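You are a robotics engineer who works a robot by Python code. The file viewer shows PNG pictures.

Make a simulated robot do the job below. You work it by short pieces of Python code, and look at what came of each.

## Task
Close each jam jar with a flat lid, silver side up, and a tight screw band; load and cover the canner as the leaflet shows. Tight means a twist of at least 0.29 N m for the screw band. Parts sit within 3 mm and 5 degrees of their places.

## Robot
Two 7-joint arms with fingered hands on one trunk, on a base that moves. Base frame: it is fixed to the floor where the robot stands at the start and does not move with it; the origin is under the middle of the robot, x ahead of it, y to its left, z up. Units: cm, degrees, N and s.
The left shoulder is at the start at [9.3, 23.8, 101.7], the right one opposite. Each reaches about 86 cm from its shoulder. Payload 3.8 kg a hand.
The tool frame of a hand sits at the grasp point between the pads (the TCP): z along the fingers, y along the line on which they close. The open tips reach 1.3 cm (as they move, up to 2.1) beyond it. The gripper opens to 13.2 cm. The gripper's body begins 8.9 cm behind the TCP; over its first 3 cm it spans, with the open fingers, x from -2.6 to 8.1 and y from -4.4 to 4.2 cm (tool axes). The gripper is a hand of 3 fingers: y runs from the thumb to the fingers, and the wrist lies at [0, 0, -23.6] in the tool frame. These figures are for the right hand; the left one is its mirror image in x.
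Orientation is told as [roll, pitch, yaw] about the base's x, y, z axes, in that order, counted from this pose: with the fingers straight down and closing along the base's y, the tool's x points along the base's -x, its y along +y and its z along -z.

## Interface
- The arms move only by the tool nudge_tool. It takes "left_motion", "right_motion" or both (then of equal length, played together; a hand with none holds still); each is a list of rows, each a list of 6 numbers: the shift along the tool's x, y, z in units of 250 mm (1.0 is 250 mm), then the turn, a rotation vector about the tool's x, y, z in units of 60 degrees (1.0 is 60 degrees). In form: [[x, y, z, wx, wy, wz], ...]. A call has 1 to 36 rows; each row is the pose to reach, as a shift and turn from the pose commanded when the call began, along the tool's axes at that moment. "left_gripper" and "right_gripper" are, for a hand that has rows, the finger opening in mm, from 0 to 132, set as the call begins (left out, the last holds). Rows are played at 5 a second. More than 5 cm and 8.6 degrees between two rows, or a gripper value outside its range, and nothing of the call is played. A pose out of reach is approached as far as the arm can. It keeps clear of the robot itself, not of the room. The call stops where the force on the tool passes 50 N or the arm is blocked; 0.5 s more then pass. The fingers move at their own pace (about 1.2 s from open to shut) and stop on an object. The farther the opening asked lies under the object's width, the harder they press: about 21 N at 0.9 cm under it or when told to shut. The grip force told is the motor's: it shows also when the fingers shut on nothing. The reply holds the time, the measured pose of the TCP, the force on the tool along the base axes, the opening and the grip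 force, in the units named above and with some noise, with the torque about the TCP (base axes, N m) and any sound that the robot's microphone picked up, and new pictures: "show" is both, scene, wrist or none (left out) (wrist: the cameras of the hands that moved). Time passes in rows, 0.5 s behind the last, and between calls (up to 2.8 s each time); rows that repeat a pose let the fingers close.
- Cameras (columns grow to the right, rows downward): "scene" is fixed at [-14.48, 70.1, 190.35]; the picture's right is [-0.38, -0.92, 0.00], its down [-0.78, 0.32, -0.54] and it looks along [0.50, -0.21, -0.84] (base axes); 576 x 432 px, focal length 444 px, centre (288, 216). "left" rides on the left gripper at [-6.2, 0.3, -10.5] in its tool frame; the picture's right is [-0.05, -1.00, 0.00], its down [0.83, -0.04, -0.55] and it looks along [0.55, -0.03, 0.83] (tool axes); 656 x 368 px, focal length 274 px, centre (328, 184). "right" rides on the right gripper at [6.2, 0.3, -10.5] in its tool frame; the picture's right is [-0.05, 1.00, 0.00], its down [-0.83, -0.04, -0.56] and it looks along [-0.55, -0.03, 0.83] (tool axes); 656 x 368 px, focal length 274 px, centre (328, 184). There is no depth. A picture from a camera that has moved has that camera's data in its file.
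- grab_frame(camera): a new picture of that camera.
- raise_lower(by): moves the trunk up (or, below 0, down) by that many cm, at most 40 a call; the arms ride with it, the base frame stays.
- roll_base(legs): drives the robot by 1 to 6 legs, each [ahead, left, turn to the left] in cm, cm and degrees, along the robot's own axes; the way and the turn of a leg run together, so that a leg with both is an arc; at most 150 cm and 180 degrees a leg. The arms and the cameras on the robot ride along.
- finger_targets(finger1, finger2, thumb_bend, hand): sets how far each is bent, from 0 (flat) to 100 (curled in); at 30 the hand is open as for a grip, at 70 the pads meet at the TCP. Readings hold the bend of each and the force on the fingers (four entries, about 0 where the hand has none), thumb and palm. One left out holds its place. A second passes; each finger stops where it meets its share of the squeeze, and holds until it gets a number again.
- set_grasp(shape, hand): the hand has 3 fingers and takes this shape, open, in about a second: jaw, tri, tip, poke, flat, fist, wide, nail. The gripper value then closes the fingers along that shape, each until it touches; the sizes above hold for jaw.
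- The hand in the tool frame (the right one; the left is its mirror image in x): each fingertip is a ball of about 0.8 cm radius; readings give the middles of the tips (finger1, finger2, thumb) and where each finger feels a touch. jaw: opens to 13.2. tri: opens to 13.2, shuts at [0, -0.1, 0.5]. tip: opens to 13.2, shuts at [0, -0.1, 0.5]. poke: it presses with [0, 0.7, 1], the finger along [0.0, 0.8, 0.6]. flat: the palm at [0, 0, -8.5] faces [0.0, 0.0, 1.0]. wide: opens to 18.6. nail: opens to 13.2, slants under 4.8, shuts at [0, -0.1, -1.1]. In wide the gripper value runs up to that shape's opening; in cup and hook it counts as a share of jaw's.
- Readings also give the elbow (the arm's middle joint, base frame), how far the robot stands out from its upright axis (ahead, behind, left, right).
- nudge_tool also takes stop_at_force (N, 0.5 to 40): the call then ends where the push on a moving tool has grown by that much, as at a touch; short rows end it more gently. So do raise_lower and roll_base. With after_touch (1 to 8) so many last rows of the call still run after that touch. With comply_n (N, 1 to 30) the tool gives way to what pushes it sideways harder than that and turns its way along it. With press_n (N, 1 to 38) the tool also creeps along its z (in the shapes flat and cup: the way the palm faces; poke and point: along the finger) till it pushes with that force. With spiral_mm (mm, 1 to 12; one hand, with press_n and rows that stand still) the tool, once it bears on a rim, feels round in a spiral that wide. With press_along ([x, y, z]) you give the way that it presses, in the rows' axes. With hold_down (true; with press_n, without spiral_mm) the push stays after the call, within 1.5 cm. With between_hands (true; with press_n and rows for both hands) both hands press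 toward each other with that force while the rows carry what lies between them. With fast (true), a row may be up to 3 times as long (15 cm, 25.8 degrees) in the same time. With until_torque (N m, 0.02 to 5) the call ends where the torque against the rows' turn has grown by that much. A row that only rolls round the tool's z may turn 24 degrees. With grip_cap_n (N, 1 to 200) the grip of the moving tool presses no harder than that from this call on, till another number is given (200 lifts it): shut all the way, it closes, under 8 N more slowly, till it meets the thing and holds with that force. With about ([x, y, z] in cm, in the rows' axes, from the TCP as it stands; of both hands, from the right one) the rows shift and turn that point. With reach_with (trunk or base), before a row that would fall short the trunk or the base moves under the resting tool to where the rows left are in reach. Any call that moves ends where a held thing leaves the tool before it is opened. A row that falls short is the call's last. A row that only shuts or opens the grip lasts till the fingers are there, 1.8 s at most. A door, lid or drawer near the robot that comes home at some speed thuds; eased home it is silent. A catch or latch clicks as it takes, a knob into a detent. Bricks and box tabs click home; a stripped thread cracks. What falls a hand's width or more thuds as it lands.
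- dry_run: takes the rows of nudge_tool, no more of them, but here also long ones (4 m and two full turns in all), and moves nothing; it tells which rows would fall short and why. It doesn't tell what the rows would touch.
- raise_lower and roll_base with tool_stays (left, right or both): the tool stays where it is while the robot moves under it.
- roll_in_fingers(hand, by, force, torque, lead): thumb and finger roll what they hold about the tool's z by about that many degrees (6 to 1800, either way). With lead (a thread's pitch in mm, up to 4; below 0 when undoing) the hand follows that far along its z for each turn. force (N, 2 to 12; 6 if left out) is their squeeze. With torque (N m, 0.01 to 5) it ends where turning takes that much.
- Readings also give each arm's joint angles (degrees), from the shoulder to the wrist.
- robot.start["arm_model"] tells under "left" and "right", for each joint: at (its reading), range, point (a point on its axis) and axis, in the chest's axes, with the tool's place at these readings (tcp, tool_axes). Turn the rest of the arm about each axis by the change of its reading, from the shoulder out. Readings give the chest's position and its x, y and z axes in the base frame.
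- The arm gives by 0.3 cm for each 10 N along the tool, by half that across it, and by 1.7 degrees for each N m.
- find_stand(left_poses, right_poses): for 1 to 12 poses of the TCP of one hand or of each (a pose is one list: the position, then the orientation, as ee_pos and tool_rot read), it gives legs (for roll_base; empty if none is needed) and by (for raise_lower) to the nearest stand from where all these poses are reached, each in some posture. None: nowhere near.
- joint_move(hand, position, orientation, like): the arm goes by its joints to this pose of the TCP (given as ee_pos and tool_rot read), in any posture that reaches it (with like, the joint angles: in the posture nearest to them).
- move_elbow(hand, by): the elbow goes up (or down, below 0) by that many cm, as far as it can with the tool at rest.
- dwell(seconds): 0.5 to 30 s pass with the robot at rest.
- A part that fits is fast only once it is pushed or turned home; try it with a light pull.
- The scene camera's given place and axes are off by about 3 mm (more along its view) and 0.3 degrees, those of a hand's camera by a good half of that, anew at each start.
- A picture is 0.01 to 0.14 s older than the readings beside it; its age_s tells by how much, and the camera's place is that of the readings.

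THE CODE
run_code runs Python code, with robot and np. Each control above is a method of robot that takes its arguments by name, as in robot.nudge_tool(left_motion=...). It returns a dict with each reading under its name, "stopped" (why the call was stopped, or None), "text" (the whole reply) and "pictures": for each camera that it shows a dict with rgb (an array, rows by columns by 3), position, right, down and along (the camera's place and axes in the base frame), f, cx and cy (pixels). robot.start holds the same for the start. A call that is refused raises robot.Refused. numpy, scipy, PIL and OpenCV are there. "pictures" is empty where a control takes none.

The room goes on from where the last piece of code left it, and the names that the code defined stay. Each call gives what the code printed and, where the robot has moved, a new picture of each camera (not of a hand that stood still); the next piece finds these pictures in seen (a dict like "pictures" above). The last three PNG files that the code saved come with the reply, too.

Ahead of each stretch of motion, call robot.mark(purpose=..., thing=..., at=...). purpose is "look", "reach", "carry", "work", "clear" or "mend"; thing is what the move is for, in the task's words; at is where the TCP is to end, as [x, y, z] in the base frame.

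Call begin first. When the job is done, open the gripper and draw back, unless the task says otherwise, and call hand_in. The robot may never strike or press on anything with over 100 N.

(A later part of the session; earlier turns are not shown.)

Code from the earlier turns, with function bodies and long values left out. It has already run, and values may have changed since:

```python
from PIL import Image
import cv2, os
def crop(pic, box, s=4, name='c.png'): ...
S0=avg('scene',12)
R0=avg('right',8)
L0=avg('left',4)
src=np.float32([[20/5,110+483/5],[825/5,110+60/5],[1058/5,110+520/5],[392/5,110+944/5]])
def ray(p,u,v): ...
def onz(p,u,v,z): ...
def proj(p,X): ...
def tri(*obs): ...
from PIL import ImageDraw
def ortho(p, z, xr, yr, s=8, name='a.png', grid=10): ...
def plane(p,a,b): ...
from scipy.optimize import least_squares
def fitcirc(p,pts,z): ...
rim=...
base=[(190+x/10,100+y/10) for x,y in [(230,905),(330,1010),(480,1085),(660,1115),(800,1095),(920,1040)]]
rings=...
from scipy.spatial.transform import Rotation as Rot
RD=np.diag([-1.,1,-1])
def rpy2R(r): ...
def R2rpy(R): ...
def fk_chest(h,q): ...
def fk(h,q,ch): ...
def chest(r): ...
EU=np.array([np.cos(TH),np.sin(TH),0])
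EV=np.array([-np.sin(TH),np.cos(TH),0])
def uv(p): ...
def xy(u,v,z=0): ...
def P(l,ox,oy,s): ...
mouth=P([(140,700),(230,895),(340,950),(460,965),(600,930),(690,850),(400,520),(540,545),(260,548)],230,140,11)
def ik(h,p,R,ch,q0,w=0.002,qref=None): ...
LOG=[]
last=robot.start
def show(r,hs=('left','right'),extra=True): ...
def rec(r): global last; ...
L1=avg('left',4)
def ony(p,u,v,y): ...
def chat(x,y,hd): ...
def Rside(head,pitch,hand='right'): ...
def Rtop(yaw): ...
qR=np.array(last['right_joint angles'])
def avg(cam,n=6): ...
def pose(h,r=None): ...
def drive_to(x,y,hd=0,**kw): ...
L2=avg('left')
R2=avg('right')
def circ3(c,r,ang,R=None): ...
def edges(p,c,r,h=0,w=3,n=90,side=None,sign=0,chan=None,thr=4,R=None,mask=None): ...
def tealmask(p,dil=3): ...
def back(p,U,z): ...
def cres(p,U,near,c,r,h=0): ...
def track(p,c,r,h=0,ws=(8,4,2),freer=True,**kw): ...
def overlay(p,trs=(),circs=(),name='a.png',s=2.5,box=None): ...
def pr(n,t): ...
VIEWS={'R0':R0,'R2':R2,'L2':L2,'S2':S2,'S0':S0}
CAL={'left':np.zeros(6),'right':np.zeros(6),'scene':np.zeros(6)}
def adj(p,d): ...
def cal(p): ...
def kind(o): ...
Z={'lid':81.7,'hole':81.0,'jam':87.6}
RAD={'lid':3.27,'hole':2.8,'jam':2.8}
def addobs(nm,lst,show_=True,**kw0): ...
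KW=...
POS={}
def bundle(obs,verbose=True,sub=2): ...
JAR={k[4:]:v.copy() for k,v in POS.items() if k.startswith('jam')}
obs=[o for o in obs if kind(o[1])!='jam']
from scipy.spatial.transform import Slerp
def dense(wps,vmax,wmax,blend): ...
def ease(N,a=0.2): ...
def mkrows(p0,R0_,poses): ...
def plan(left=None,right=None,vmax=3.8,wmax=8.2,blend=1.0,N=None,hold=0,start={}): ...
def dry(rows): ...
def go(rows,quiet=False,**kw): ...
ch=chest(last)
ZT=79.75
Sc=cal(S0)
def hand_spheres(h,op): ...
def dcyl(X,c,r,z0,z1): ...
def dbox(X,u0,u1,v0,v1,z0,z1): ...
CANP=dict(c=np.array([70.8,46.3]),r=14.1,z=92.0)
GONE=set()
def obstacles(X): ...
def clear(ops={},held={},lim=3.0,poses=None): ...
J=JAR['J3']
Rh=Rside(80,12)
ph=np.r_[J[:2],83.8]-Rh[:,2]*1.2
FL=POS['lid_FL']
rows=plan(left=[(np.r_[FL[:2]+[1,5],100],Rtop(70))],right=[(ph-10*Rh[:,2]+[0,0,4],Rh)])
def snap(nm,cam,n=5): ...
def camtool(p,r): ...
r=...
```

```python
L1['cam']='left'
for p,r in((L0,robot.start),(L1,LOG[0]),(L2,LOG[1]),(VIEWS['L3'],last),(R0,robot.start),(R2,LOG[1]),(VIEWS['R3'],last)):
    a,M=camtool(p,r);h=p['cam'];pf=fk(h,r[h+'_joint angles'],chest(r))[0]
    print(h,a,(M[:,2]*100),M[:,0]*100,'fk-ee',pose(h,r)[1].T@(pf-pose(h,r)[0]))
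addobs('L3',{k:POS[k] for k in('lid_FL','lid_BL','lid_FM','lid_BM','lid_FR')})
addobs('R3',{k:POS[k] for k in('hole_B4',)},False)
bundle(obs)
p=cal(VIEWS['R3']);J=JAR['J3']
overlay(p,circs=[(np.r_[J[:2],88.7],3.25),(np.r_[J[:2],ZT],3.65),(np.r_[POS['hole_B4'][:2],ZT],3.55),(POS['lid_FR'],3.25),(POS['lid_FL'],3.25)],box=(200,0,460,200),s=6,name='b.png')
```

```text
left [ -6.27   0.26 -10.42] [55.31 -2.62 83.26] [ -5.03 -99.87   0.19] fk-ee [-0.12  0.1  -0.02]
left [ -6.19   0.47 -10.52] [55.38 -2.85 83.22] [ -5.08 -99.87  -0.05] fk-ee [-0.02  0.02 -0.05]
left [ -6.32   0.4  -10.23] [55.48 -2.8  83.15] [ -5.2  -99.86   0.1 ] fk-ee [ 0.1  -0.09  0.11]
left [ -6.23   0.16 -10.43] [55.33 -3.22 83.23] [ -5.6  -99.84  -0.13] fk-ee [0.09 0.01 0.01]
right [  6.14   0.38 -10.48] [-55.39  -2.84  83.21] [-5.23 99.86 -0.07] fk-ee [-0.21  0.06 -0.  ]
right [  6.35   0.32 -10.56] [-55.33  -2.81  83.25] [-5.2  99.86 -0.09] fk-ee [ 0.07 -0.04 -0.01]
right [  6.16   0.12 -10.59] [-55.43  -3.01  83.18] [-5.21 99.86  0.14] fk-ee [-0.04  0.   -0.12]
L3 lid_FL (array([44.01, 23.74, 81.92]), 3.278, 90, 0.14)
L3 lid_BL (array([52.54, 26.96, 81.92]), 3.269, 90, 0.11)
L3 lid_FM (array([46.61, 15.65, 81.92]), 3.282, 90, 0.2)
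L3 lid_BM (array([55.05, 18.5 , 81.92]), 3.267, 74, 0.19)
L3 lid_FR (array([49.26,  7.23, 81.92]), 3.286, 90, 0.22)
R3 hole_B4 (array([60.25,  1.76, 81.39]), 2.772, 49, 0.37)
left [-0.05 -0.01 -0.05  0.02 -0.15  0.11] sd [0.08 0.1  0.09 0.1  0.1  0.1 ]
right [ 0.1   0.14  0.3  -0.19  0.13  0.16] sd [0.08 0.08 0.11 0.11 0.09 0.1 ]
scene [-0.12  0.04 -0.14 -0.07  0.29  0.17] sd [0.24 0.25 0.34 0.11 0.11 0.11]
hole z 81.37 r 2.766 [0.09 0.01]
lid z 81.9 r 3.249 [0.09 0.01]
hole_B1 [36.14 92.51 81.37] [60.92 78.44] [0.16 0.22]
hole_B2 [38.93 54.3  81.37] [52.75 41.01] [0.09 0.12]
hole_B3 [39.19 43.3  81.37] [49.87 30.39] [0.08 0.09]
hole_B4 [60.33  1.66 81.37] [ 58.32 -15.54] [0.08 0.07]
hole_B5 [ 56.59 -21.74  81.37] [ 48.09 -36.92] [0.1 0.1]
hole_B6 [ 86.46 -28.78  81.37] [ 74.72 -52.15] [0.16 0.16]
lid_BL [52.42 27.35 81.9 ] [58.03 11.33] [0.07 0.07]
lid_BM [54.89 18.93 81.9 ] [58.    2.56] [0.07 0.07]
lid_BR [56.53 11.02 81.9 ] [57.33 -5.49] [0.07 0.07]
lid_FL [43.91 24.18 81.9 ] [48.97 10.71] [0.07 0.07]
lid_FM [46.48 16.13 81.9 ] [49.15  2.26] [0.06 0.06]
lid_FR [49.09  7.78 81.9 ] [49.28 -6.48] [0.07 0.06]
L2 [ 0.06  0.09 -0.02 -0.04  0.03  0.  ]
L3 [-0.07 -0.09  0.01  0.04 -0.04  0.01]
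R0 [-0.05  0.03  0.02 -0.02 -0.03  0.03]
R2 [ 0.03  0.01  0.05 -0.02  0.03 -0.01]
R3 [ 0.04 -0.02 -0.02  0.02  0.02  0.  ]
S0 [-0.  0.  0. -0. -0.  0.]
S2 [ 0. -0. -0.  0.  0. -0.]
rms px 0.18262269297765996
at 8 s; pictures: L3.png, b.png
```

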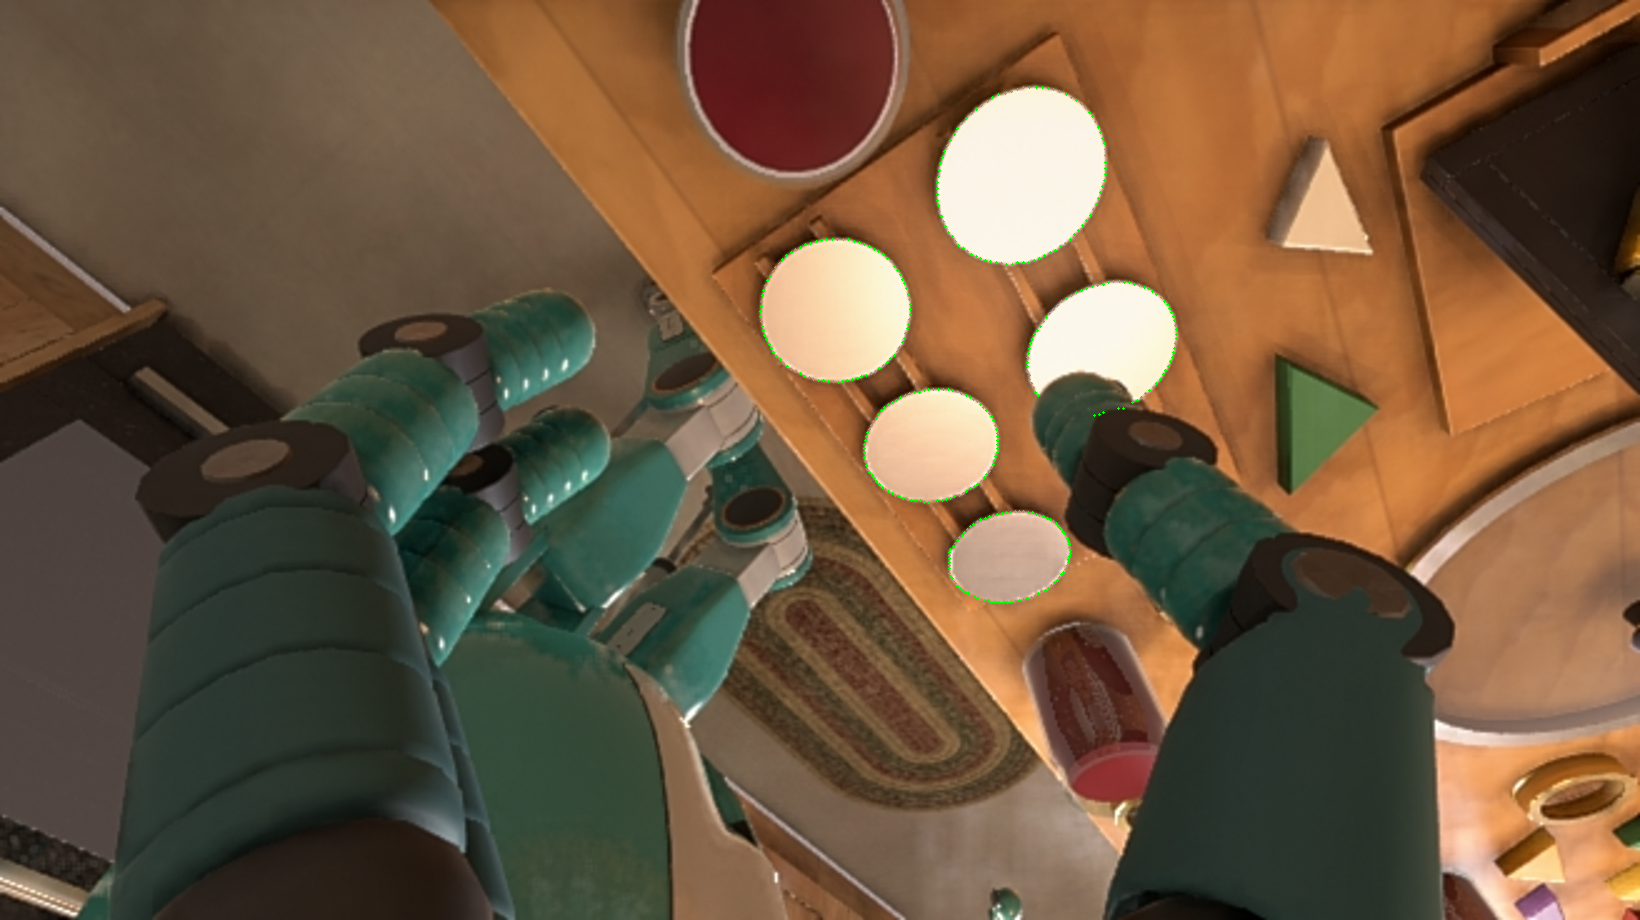

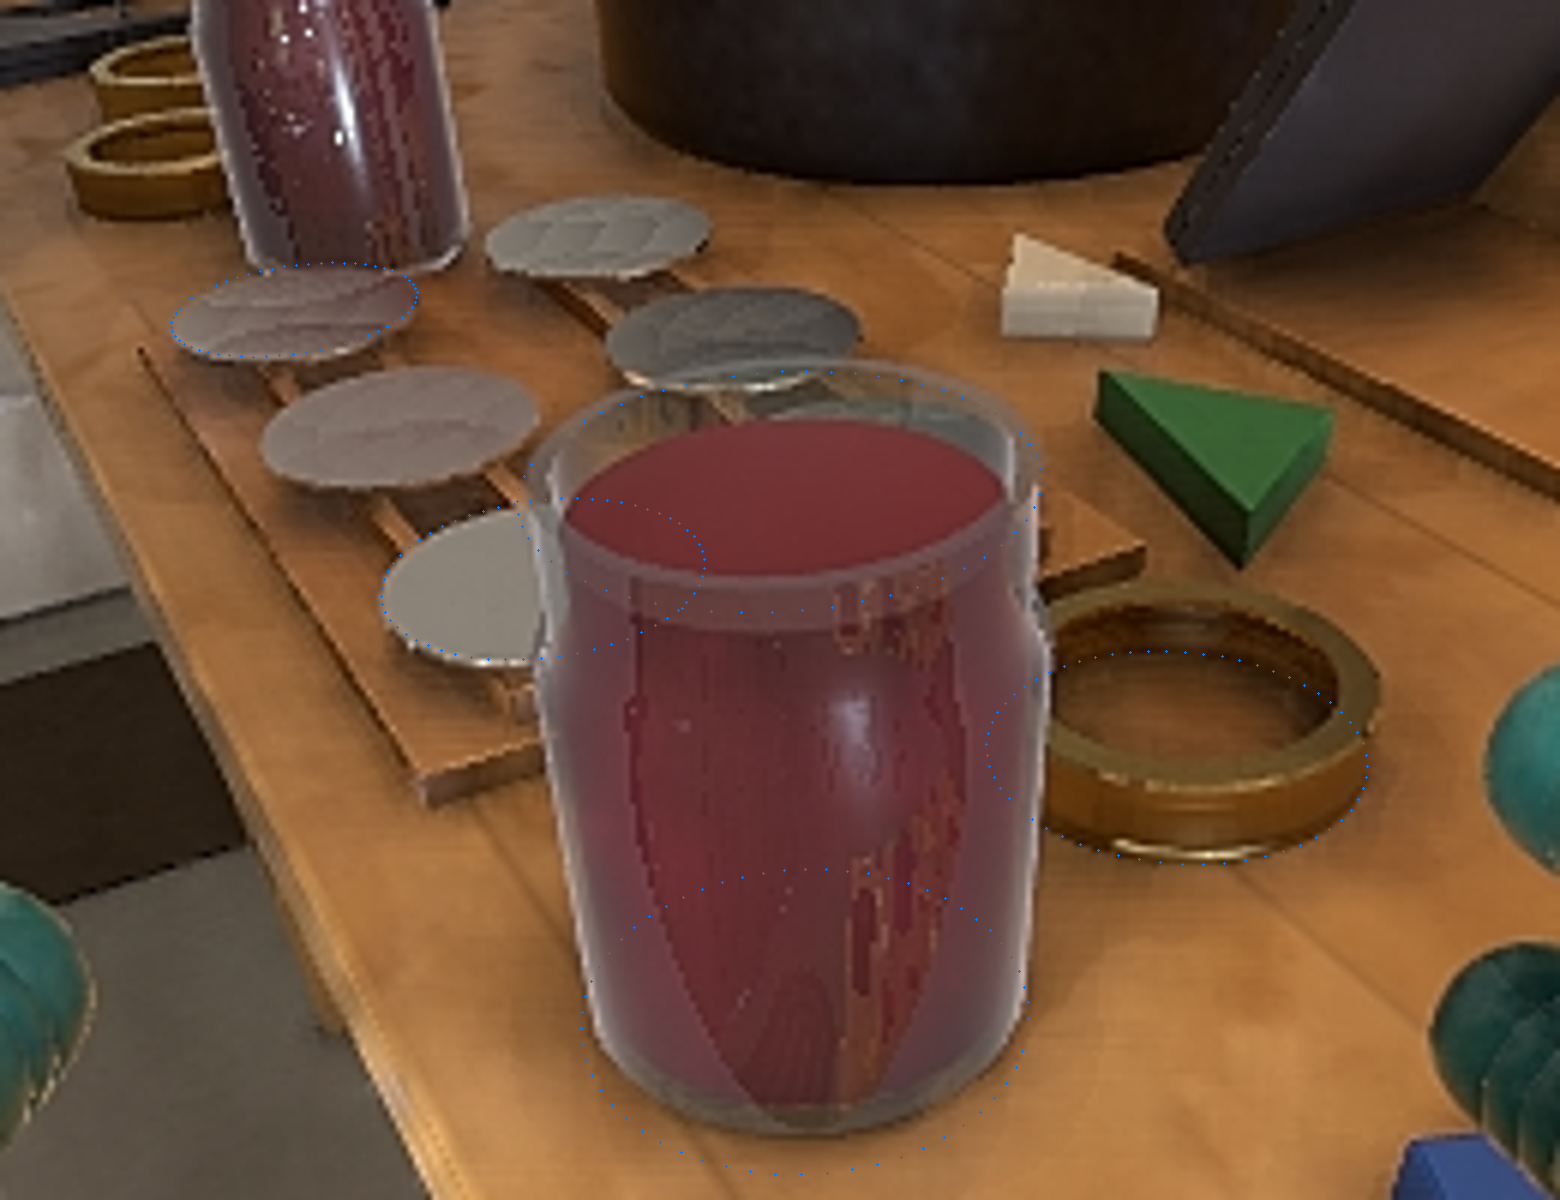

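```python
def nomcam(h):
    s=1 if h=='right' else -1
    a=np.array([-.554*s,-.0288,.832]);a/=np.linalg.norm(a);r=np.array([-.052,.9986*s,0]);r-=a*(a@r);r/=np.linalg.norm(r)
    return dict(position=np.array([6.23*s,.3,-10.47]),right=r,down=np.cross(a,r),along=a,f=274.4,cx=328.,cy=184.,cam=h)
def onx(p,u,v,x):
    o,d=ray(p,u,v);return o+d*(x-o[0])/d[0]
pc=cal(nomcam('left'))
for n,q,x in(('f hub1',(422,331),-2.1),('f hub2',(246,458),-2.25),('f hub2 outer edge',(137,495),-2.25),('f hub1 outer',(360,350),-2.1),('t hub1',(1155,432),-1.0),('t hub1 out',(1215,450),-1.0),('t hub2',(1355,580),-1.15),('t hub2 out',(1453,630),-1.15)):
    print(n,onx(pc,q[0]/2.5,q[1]/2.5,x))
im=Image.fromarray(VIEWS['L3']['rgb'].astype(np.uint8)).resize((1640,920),Image.BICUBIC);d=ImageDraw.Draw(im)
for t in last['left_fingertips']:
    q=proj(pc,t)*2.5;rr=.8*274.4/((np.array(t)-pc['position'])@pc['along'])*2.5;d.ellipse([q[0]-rr,q[1]-rr,q[0]+rr,q[1]+rr],outline=(255,255,0))
im.save('a.png')
mo=P([(530,470),(570,420),(660,378),(830,358),(940,372),(1020,415),(1042,460),(1010,540),(900,598),(760,628),(640,608),(560,560)],200,0,6)
p=cal(VIEWS['R3'])
for z in(88.6,88.8,89.0):print(z,fitcirc(p,mo[:7],z),fitcirc(cal(R0),mouth[:6],z))
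t=track(cal(VIEWS['L3']),np.r_[JAR['J2'][:2],88.8],3.2,ws=(6,3,2),chan=(0,0,1),sign=-1);pr('J2 outer',t)
t2=track(cal(VIEWS['L3']),np.r_[JAR['J2'][:2],88.8],2.95,ws=(4,3,2),chan=(0,0,1),sign=1);pr('J2 inner',t2)
t3=track(cal(R2),np.r_[JAR['J3'][:2],88.8],3.25,ws=(3,2,1.5));pr('J3 outer',t3)
overlay(VIEWS['L3'],[t,t2],box=(240,0,400,100),s=8,name='b.png');overlay(R2,[t3],box=(250,0,390,120),s=8,name='c.png')
```

```text
f hub1 [-2.1   5.83 -1.37]
f hub2 [-2.25  5.83 -4.87]
f hub2 outer edge [-2.25  6.35 -5.52]
f hub1 outer [-2.1   6.31 -2.06]
t hub1 [-1.   -5.08 -1.44]
t hub1 out [-1.  -5.8 -1.9]
t hub2 [-1.15 -5.93 -4.82]
t hub2 out [-1.15 -6.5  -5.53]
88.6 (array([52.2 , -3.08,  3.28]), np.float64(0.018848749744319715)) (array([52.35, -3.65,  3.23]), np.float64(0.03267834770291084))
88.8 (array([52.13, -3.51,  3.21]), np.float64(0.018448782387435237)) (array([52.19, -3.58,  3.2 ]), np.float64(0.03243592233773037))
89.0 (array([52.06, -3.94,  3.14]), np.float64(0.01804881503054969)) (array([52.03, -3.52,  3.18]), np.float64(0.03219349697255198))
J2 outer (array([45.5 , 33.96, 88.8 ]), 2.923, 58, 0.12)
J2 inner (array([45.52, 33.99, 88.8 ]), 2.786, 59, 0.06)
J3 outer (array([52.12, -3.71, 88.8 ]), 3.209, 79, 0.3)
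at 8 s; pictures: a.png, b.png, c.png
```

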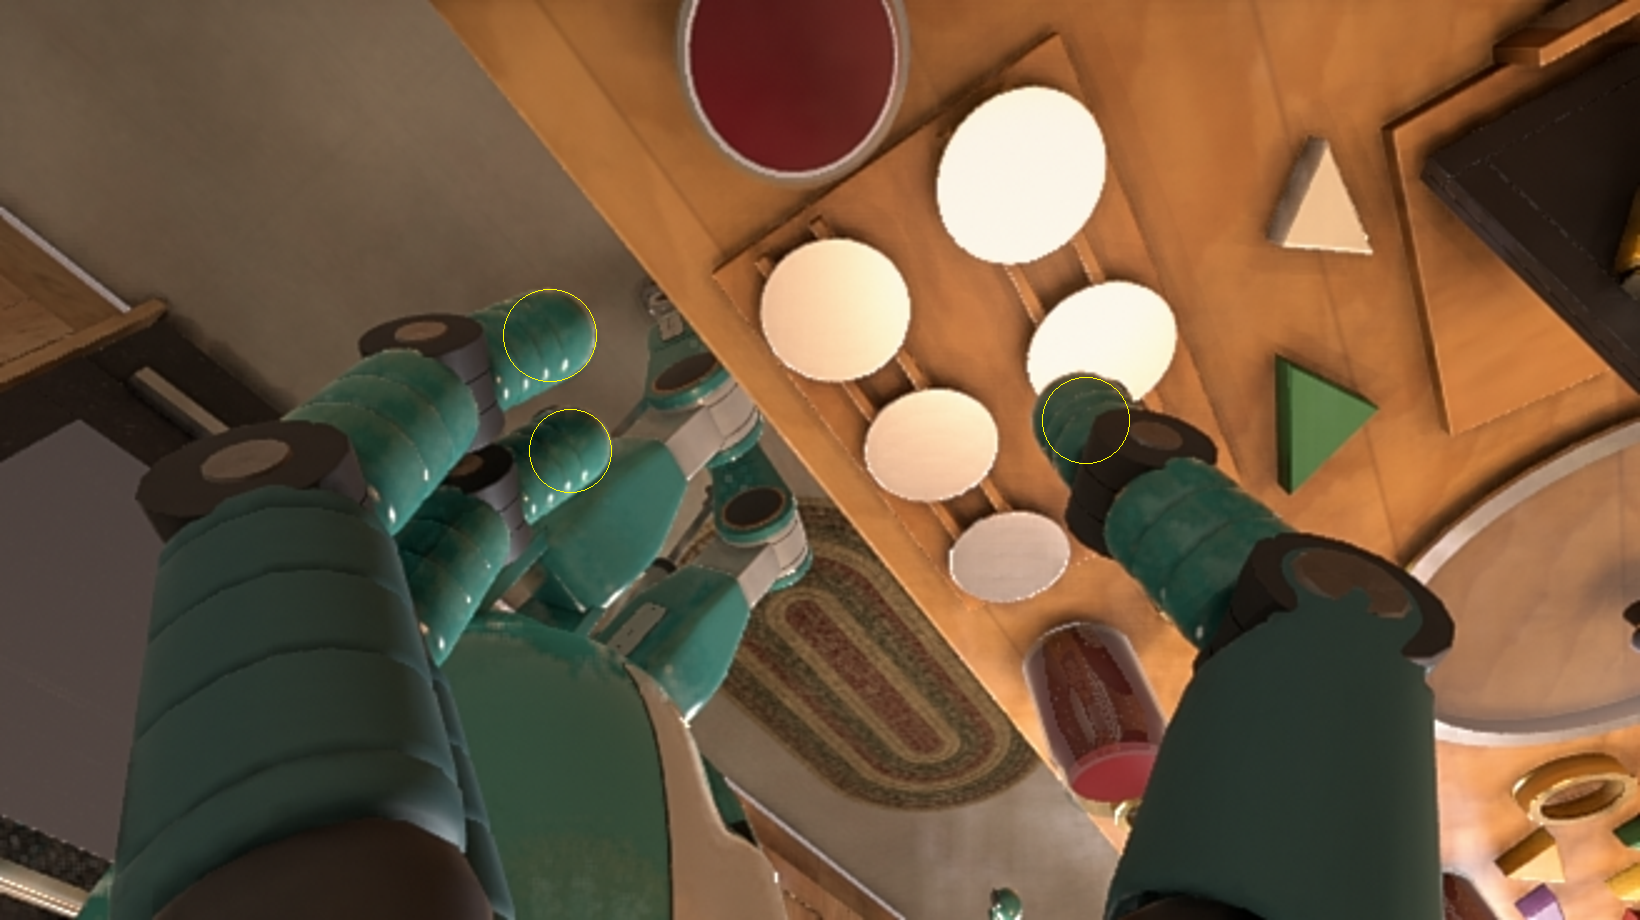

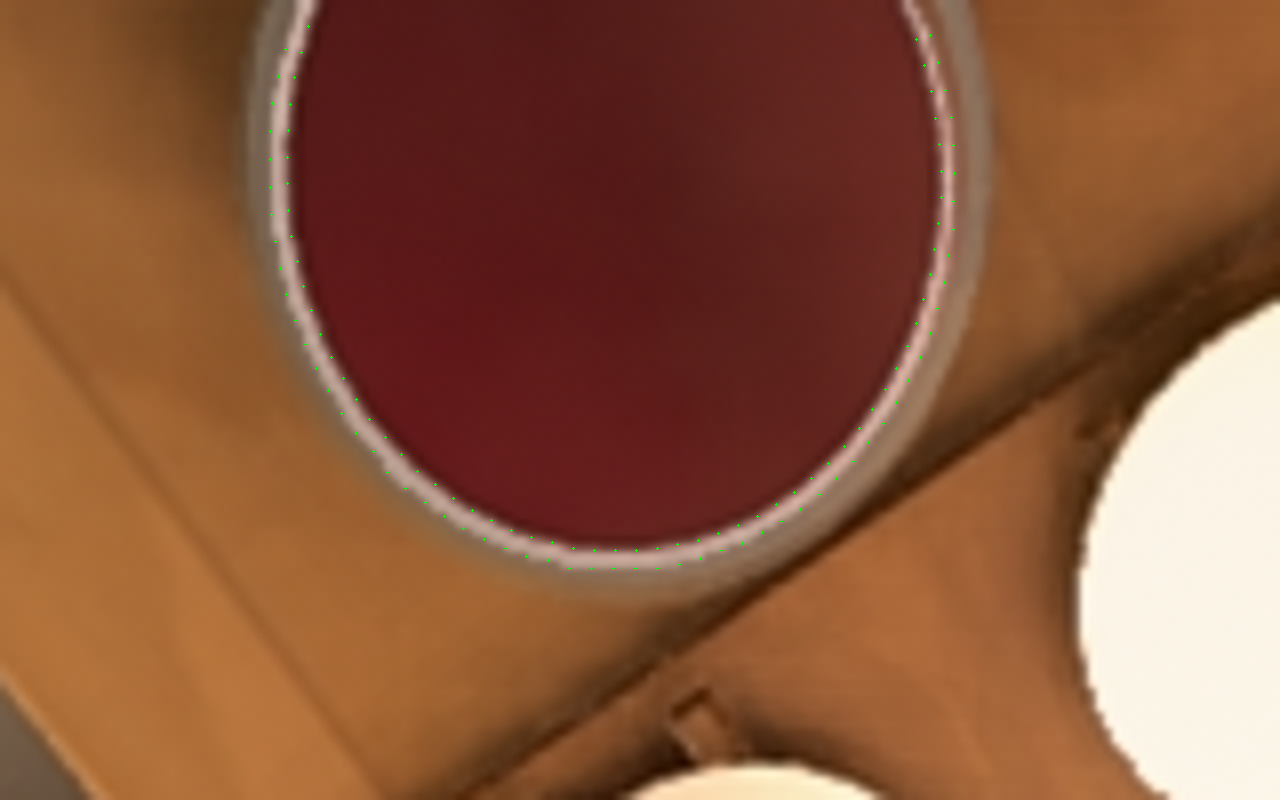

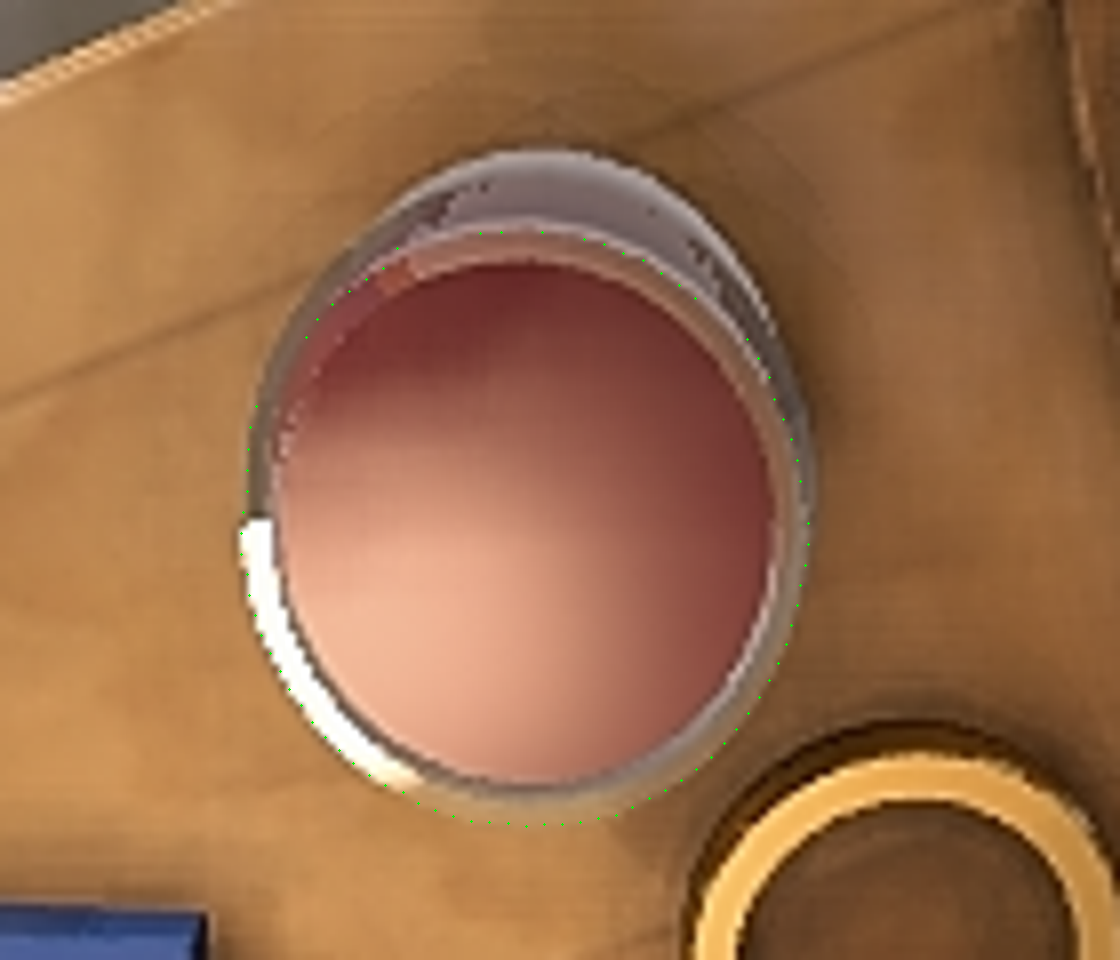

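```python
ZT=79.85;ZM=88.82
JAR['J3']=np.array([52.14,-3.62,ZM]);JAR['J2']=np.array([45.5,33.97,ZM])
def hand_spheres(h,op):
    s=1 if h=='right' else -1;y=op/2+.82;S=[]
    for x,sg in((1.22,1),(-1.22,1),(0,-1)):
        if sg>0: K=[(y,.55,.8),(y+1.03-.21*(op-8),-1.37,.92),(5.85+.1*(op-8),-4.87,1.1),(3.0,-9,1.25)]
        else: K=[(y,.5,.85),(y+.25-.13*(op-8),-1.45,.92),(5.93+.1*(op-8),-4.82,1.1),(3.2,-9,1.25)]
        K=np.array(K)
        for t in(0,.5,1,1.33,1.66,2,2.33,2.66,3):
            k=[np.interp(t,range(4),K[:,j]) for j in range(3)];S.append([x,sg*k[0],k[1],k[2]])
    S+=[[0,1.6,-11.5,2.8],[0,-1.6,-11.5,2.8],[0,0,-15,3.4],[0,0,-19,3.3],[0,0,-23.6,4.1],[6.2*s,.3,-10.9,2.0],[5*s,0,-13,2.0]]
    return np.array(S)
def holdpose(J,head,pitch=7,z=83.8):
    R=Rside(head,pitch);return np.r_[J[:2],z]-R[:,2]*0.5,R
ph,Rh=holdpose(JAR['J3'],80)
FL=POS['lid_FL'];YL=136.5
def topat(c,z,yaw,off=(0,0.07)):
    R=Rtop(yaw);return np.r_[c[:2],z]-R@np.r_[off[0],off[1],0],R
rows=plan(left=[topat(FL,86.0,YL)],right=[(ph-4*Rh[:,2]+[0,0,.8],Rh),(ph,Rh)]);dry(rows);clear()
```

```text
10 rows: every row is in reach
left fingertips at the last pose, as now bent (base frame): [[39.8, 21.5, 85.3], [41.5, 19.9, 85.3], [47.3, 27.7, 85.4]]
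right fingertips at the last pose, as now bent (base frame): [[58.1, -4.4, 85.0], [58.0, -4.7, 82.6], [46.1, -2.6, 83.9]]
 clear left {'rack': (2.6, 10), 'J2': (1.4, 10)}
 clear right {'table': (1.9, 10), 'J3': (1.5, 9), 'B4': (2.6, 10), 'B5': (2.5, 10)}
 hands apart 20.9 10
at 8 s; pictures: scene
```

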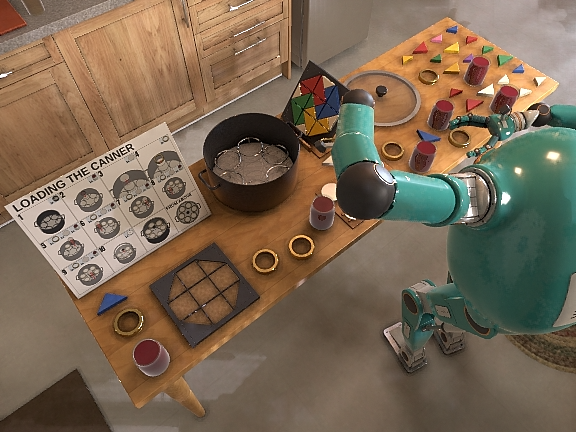

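```python
rows=plan(left=[topat(FL,86.0,YL)],right=[(ph-4*Rh[:,2]+[0,0,.8],Rh),(ph,Rh)],N=12)
r=go(rows)
def tealmask(p,dil=3):
    a=p['rgb'].astype(np.float32);m=((a[...,1]>a[...,0]+8)&(a[...,2]>a[...,0]-2)).astype(np.uint8)
    m=cv2.morphologyEx(m,cv2.MORPH_OPEN,np.ones((3,3),np.uint8));m=cv2.morphologyEx(m,cv2.MORPH_CLOSE,np.ones((15,15),np.uint8))
    return cv2.dilate(m,np.ones((2*dil+1,2*dil+1),np.uint8))>0
snap('L4','left');snap('R4','right')
addobs('L4',{k:POS[k] for k in('lid_FL','lid_BL','lid_FM','lid_BM','lid_FR','lid_BR')})
bundle(obs)
```

```text
t=11.0 stopped=None
 left: p=[43.92, 24.14, 85.92] rot=[0.1, 0.1, 136.5] F=[-1.0, 0.4, -0.4] T=[0.0, 0.01, 0.0] open=7.97 grip=0.1
   q=[-4.1, 145.6, -3.1, 143.6, -78.4, 29.5, 103.2] elbow=[33.04, 35.4, 135.19]
 right: p=[52.11, -4.0, 83.88] rot=[-0.3, 83.1, -100.1] F=[0.8, 0.0, 0.3] T=[-0.02, 0.02, 0.03] open=10.47 grip=0.1
   q=[35.0, 49.4, -48.4, 118.9, 114.3, -17.7, 15.5] elbow=[32.68, -52.69, 89.84]
  extra {"left joints allow a turn about the tool's z of": [280.0, -70.0], "right joints allow a turn about the tool's z of": [200.0, -190.0]}
L4 lid_FL (array([43.96, 23.91, 81.9 ]), 3.258, 90, 0.21)
L4 lid_BL (array([52.54, 27.08, 81.9 ]), 3.259, 62, 0.28)
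L4 lid_FM (array([46.57, 15.79, 81.9 ]), 3.246, 88, 0.27)
L4 lid_BM (array([55.03, 18.58, 81.9 ]), 3.251, 88, 0.32)
L4 lid_FR (array([49.21,  7.35, 81.9 ]), 3.226, 81, 0.45)
L4 lid_BR (array([56.7 , 10.61, 81.9 ]), 3.261, 78, 0.28)
left [ 0.04 -0.09 -0.   -0.05 -0.14  0.16] sd [0.06 0.07 0.08 0.06 0.07 0.09]
right [ 0.1   0.18  0.34 -0.13  0.1   0.18] sd [0.07 0.08 0.11 0.1  0.09 0.1 ]
scene [-0.09  0.01  0.18 -0.05  0.32  0.2 ] sd [0.23 0.25 0.31 0.11 0.11 0.11]
hole z 81.39 r 2.76 [0.08 0.01]
lid z 81.93 r 3.233 [0.08 0.01]
hole_B1 [36.25 92.29 81.39] [60.96 78.19] [0.15 0.18]
hole_B2 [39.01 54.16 81.39] [52.79 40.85] [0.08 0.09]
hole_B3 [39.26 43.19 81.39] [49.91 30.26] [0.07 0.07]
hole_B4 [60.33  1.62 81.39] [ 58.31 -15.58] [0.07 0.06]
hole_B5 [ 56.59 -21.74  81.39] [ 48.08 -36.92] [0.09 0.1 ]
hole_B6 [ 86.4  -28.8   81.39] [ 74.66 -52.15] [0.14 0.15]
lid_BL [52.45 27.27 81.93] [58.03 11.25] [0.05 0.05]
lid_BM [54.91 18.85 81.93] [58.    2.48] [0.05 0.05]
lid_BR [56.55 10.95 81.93] [57.33 -5.56] [0.05 0.05]
lid_FL [43.94 24.12 81.93] [48.99 10.65] [0.05 0.04]
lid_FM [46.52 16.08 81.93] [49.17  2.21] [0.05 0.05]
lid_FR [49.12  7.73 81.93] [49.3  -6.54] [0.05 0.05]
L2 [ 0.05  0.09 -0.04 -0.02  0.03  0.  ]
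L3 [-0.1  -0.02  0.05  0.02 -0.05  0.03]
L4 [ 0.06 -0.09 -0.01 -0.    0.01 -0.01]
R0 [-0.06  0.06  0.03 -0.02 -0.05  0.03]
R2 [ 0.01  0.01  0.06 -0.01  0.03 -0.01]
R3 [ 0.06 -0.04 -0.03  0.02  0.03  0.  ]
S0 [-0.  0.  0. -0. -0.  0.]
S2 [ 0. -0. -0.  0.  0. -0.]
rms px 0.23058692823211638
at 11 s; pictures: scene, right, left, L4.png
```

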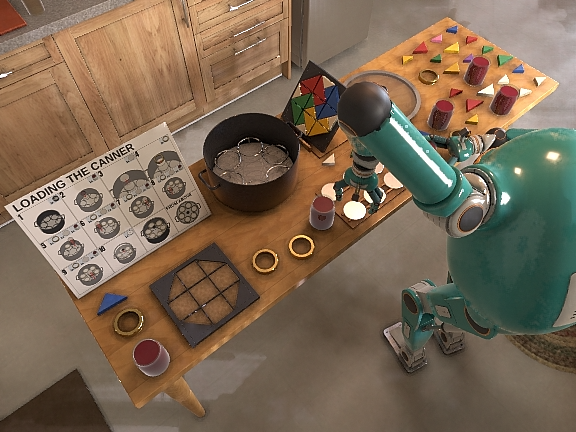

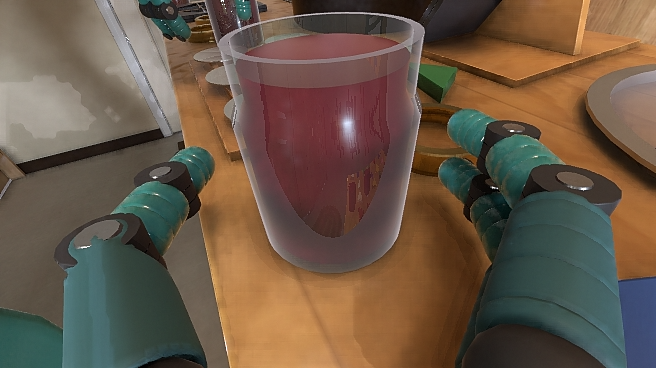

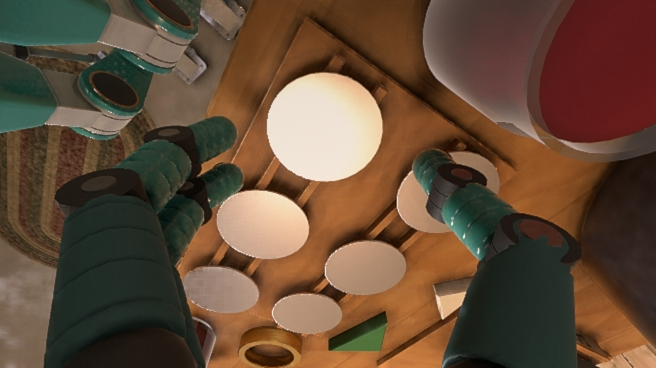

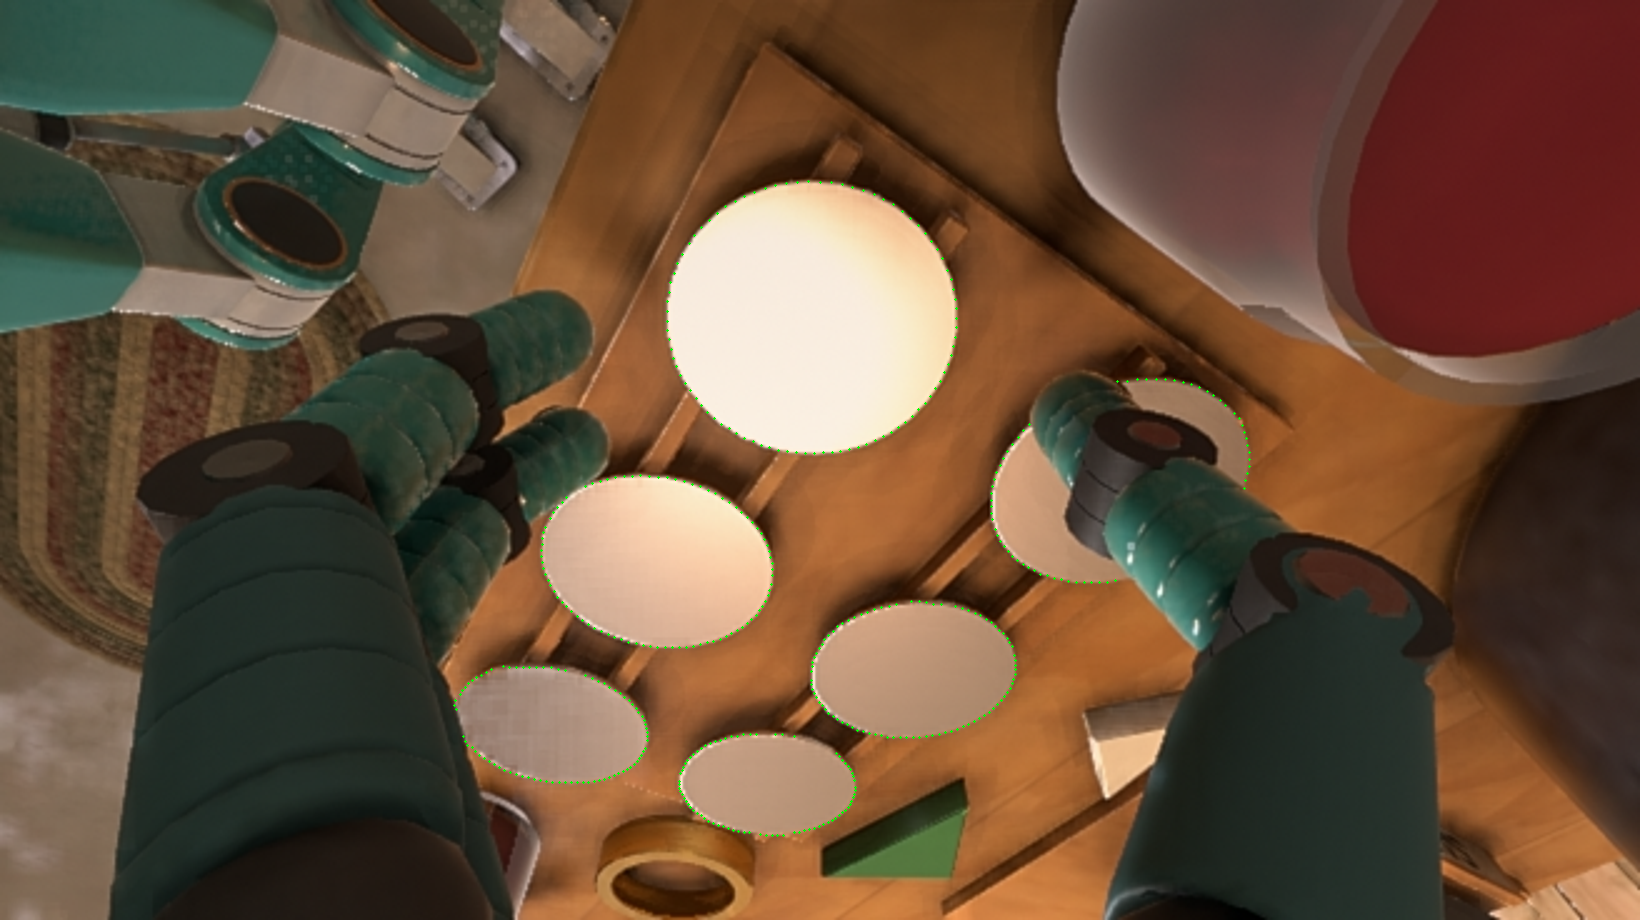

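```python
print(last['chest position'],last['trunk travel left (down, up)'])
for h in (0,0.05,0.1,0.15):
    e=[]
    for a,b,t in obs:
        if kind(b)=='lid':
            t['h']=h
            if a=='L4':
                p=cal(VIEWS[a]);s=least_squares(lambda q:cres(p,t['U'],t['near'],np.r_[q[:2],81.9],q[2],h),[*t['c'][:2],3.25]);e.append((round(np.std(s.fun),2),round(s.x[2],3)))
    print(h,np.array(e).T)
CT={'left':[],'right':[]}
for p,r in((L0,robot.start),(L1,LOG[0]),(L2,LOG[1]),(R0,robot.start),(R2,LOG[1])): CT[p['cam']].append(camtool(p,r))
for k in('L3','R3','L4','R4'): CT[VIEWS[k]['cam']].append(camtool(VIEWS[k],VIEWS[k]['rd']))
def snap(nm,cam,n=5):
    v=VIEWS[nm]=avg(cam,n);v['rd']={k:x for k,x in last.items() if k!='pictures'}
    if cam!='scene': CT[cam].append(camtool(v,last))
    return v
def nomcam(h):
    s=1 if h=='right' else -1
    ps=[c[0]*[s,1,1]*k for k,hh in((1,'left'),(1,'right')) for c in []]
    allp=np.array([c[0]*([-1,1,1] if hh=='left' else 1) for hh in CT for c in CT[hh]]).mean(0)
    alla=np.array([c[1][:,2]*([-1,1,1] if hh=='left' else 1) for hh in CT for c in CT[hh]]).mean(0)
    allr=np.array([c[1][:,0]*([1,-1,-1] if hh=='left' else 1) for hh in CT for c in CT[hh]]).mean(0)
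    pos=np.clip(allp,[6.15,.25,-10.55],[6.25,.35,-10.45])*[s,1,1];a=alla*[s,1,1];r=allr*[1,s,s]
    a/=np.linalg.norm(a);r=r-a*(a@r);r/=np.linalg.norm(r)
    return dict(position=pos,right=r,down=np.cross(a,r),along=a,f=274.4,cx=328.,cy=184.,cam=h)
def rigid(v,t=None,R=None):
    """the view placed by the tool pose (reading, or given) and the calibrated mount"""
    if t is None: t,R=pose(v['cam'],v['rd'])
    n=cal(nomcam(v['cam']));q=dict(v);q['position']=R@n['position']+t
    for k in('right','down','along'): q[k]=R@n[k]
    return q
print(nomcam('left'))
p=rigid(VIEWS['R4'])
t=track(p,JAR['J3'],3.21,ws=(8,4,2),side='near',chan=(0,1,0),sign=-1);pr('mouth near',t)
overlay(p,[t],[(JAR['J3'],3.21),(JAR['J3'],2.92),(np.r_[JAR['J3'][:2],80.2],3.55),(np.r_[JAR['J3'][:2],86.5],3.55)],box=(190,0,470,290),s=4)
```

```text
[18.52, -7.28, 112.63] [-42.4, 5.7]
0 [[0.15 0.22 0.23 0.23 0.41 0.28]
 [3.25 3.27 3.26 3.28 3.28 3.31]]
0.05 [[0.16 0.2  0.19 0.19 0.37 0.2 ]
 [3.25 3.26 3.25 3.27 3.26 3.29]]
0.1 [[0.17 0.22 0.2  0.22 0.38 0.19]
 [3.24 3.25 3.24 3.25 3.24 3.27]]
0.15 [[0.2  0.27 0.26 0.3  0.43 0.26]
 [3.24 3.25 3.23 3.24 3.22 3.25]]
{'position': array([ -6.21,   0.27, -10.47]), 'right': array([-0.05, -1.  ,  0.  ]), 'down': array([ 0.83, -0.04, -0.55]), 'along': array([ 0.55, -0.03,  0.83]), 'f': 274.4, 'cx': 328.0, 'cy': 184.0, 'cam': 'left'}
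mouth near (array([52.34, -3.23, 88.82]), 3.332, 31, 0.38)
at 11 s; pictures: a.png
```

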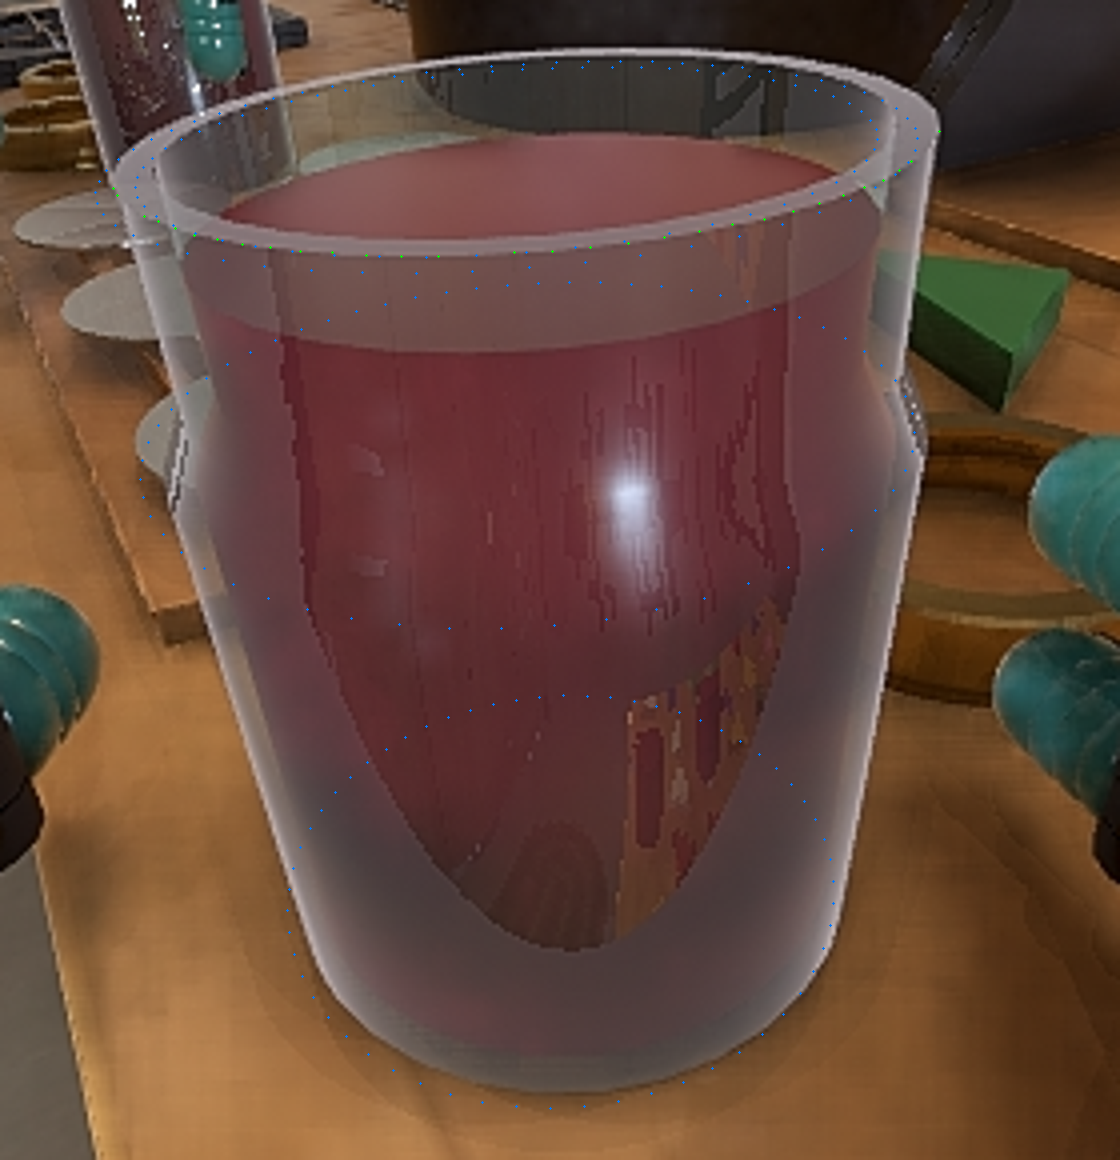

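```python
KW['lid']['h']=0.07
for a,b,t in obs:
    if kind(b)=='lid': t['h']=0.07
bundle(obs,False);print(CAL,Z,RAD)
def fit3(p,t,r,h=0,c0=None):
    s=least_squares(lambda q:cres(p,t['U'],t['near'],q,r,h),t['c'] if c0 is None else c0,loss='cauchy',f_scale=0.5);return s.x,np.std(s.fun)
p=rigid(VIEWS['L4'])
t=track(p,POS['lid_FL'],RAD['lid'],**KW['lid']);c,e=fit3(p,t,RAD['lid'],0.07);print('lid by tool reading',c,e,'map',POS['lid_FL'])
tgt=topat(c,c[2]-0.04+0.50,YL)
print(tgt[0])
rows=plan(left=[tgt],right=[pose('right')],N=7);clear(lim=1.5);dry(rows)
```

```text
{'left': array([ 0.06, -0.04, -0.  ,  0.08, -0.16,  0.14]), 'right': array([ 0.13,  0.19,  0.37, -0.12,  0.07,  0.18]), 'scene': array([-0.1 , -0.02,  0.18, -0.06,  0.32,  0.2 ])} {'lid': np.float64(81.87247647255504), 'hole': np.float64(81.37292869420939), 'jam': np.float64(88.70319077738117)} {'lid': np.float64(3.252085465455822), 'hole': np.float64(2.760173981472588), 'jam': np.float64(2.6996388436662735)}
lid by tool reading [43.81 24.08 81.87] 0.17120925176152932 map [43.97 24.12 81.87]
[43.86 24.13 82.33]
 clear left {'table': (1.1, 7), 'rack': (-1.0, 7), 'J2': (1.3, 7)}
 clear right {}
 hands apart 20.4 7
7 rows: every row is in reach
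left fingertips at the last pose, as now bent (base frame): [[39.7, 21.5, 81.7], [41.4, 19.9, 81.7], [47.2, 27.7, 81.9]]
right fingertips at the last pose, as now bent (base frame): [[58.1, -4.4, 85.0], [58.0, -4.7, 82.6], [46.1, -2.6, 83.9]]
at 11 s; pictures: scene
```

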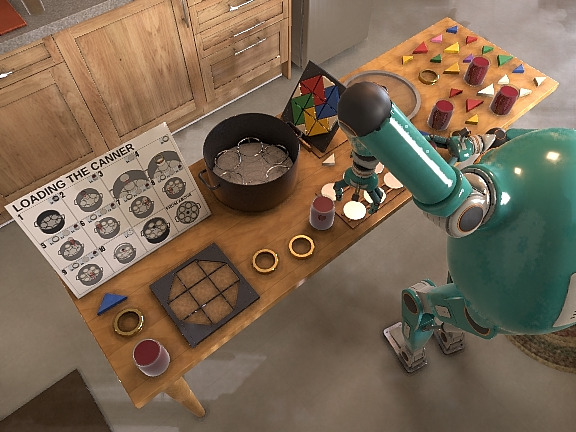

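```python
r=go(rows,right_gripper=55)
print(r['right_fingertips'],r['right_finger forces'])
snap('L5','left')
def toolfit(v,k,c0,**kw0):
    """circle of kind k in the tool frame, read in a frame with z up and the TCP at the origin"""
    p=rigid(v,np.zeros(3),RD);kw=dict(KW[k]);kw.update(kw0)
    t=track(p,RD@np.array(c0,float),RAD[k],**kw);c,e=fit3(p,t,RAD[k],t['h'])
    kw['ws']=(2,1.5);t=track(p,c,RAD[k],**kw);c,e=fit3(p,t,RAD[k],t['h'])
    return RD@c,e,t
c,e,t=toolfit(VIEWS['L5'],'lid',[0,0.07,0.46]);print('lid in tool',c,e,t['n'],r['left_fingertips'])
overlay(VIEWS['L5'],[t])
```

```text
t=12.9 stopped=None
 left: p=[43.87, 24.11, 82.24] rot=[0.1, 0.1, 136.4] F=[0.7, 0.2, 1.5] T=[-0.03, 0.03, -0.04] open=7.97 grip=0.1
   q=[-20.8, 136.8, 9.6, 141.2, -95.2, 36.0, 115.3] elbow=[34.91, 39.3, 130.24]
 right: p=[52.14, -3.97, 83.91] rot=[-0.1, 83.1, -100.1] F=[1.6, 0.7, 0.6] T=[0.01, -0.03, -0.02] open=6.24 grip=18.6
   q=[34.7, 49.0, -48.3, 118.5, 114.5, -18.0, 15.1] elbow=[32.45, -52.66, 89.88]
  extra {'left_touch': [None, [1.33, 5.01, 1.51], None], 'right_touch': [[1.15, 3.2, 0.5], [-1.21, 3.21, 0.5], [0.04, -3.67, 0.4]], "left joints allow a turn about the tool's z of": [290.0, -50.0], "right joints allow a turn about the tool's z of": [200.0, -190.0]}
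[[1.26, 3.65, 0.55], [-1.21, 3.76, 0.53], [-0.02, -4.32, 0.45]] [9.9, 10.0, 0.1, 0.1, 18.9, 0.0]
lid in tool [0.02 0.03 0.42] 0.2775053508289254 90 [[-1.23, 4.81, 0.6], [1.19, 4.83, 0.63], [-0.06, -4.88, 0.49]]
at 13 s; pictures: scene, right, left, a.png
```

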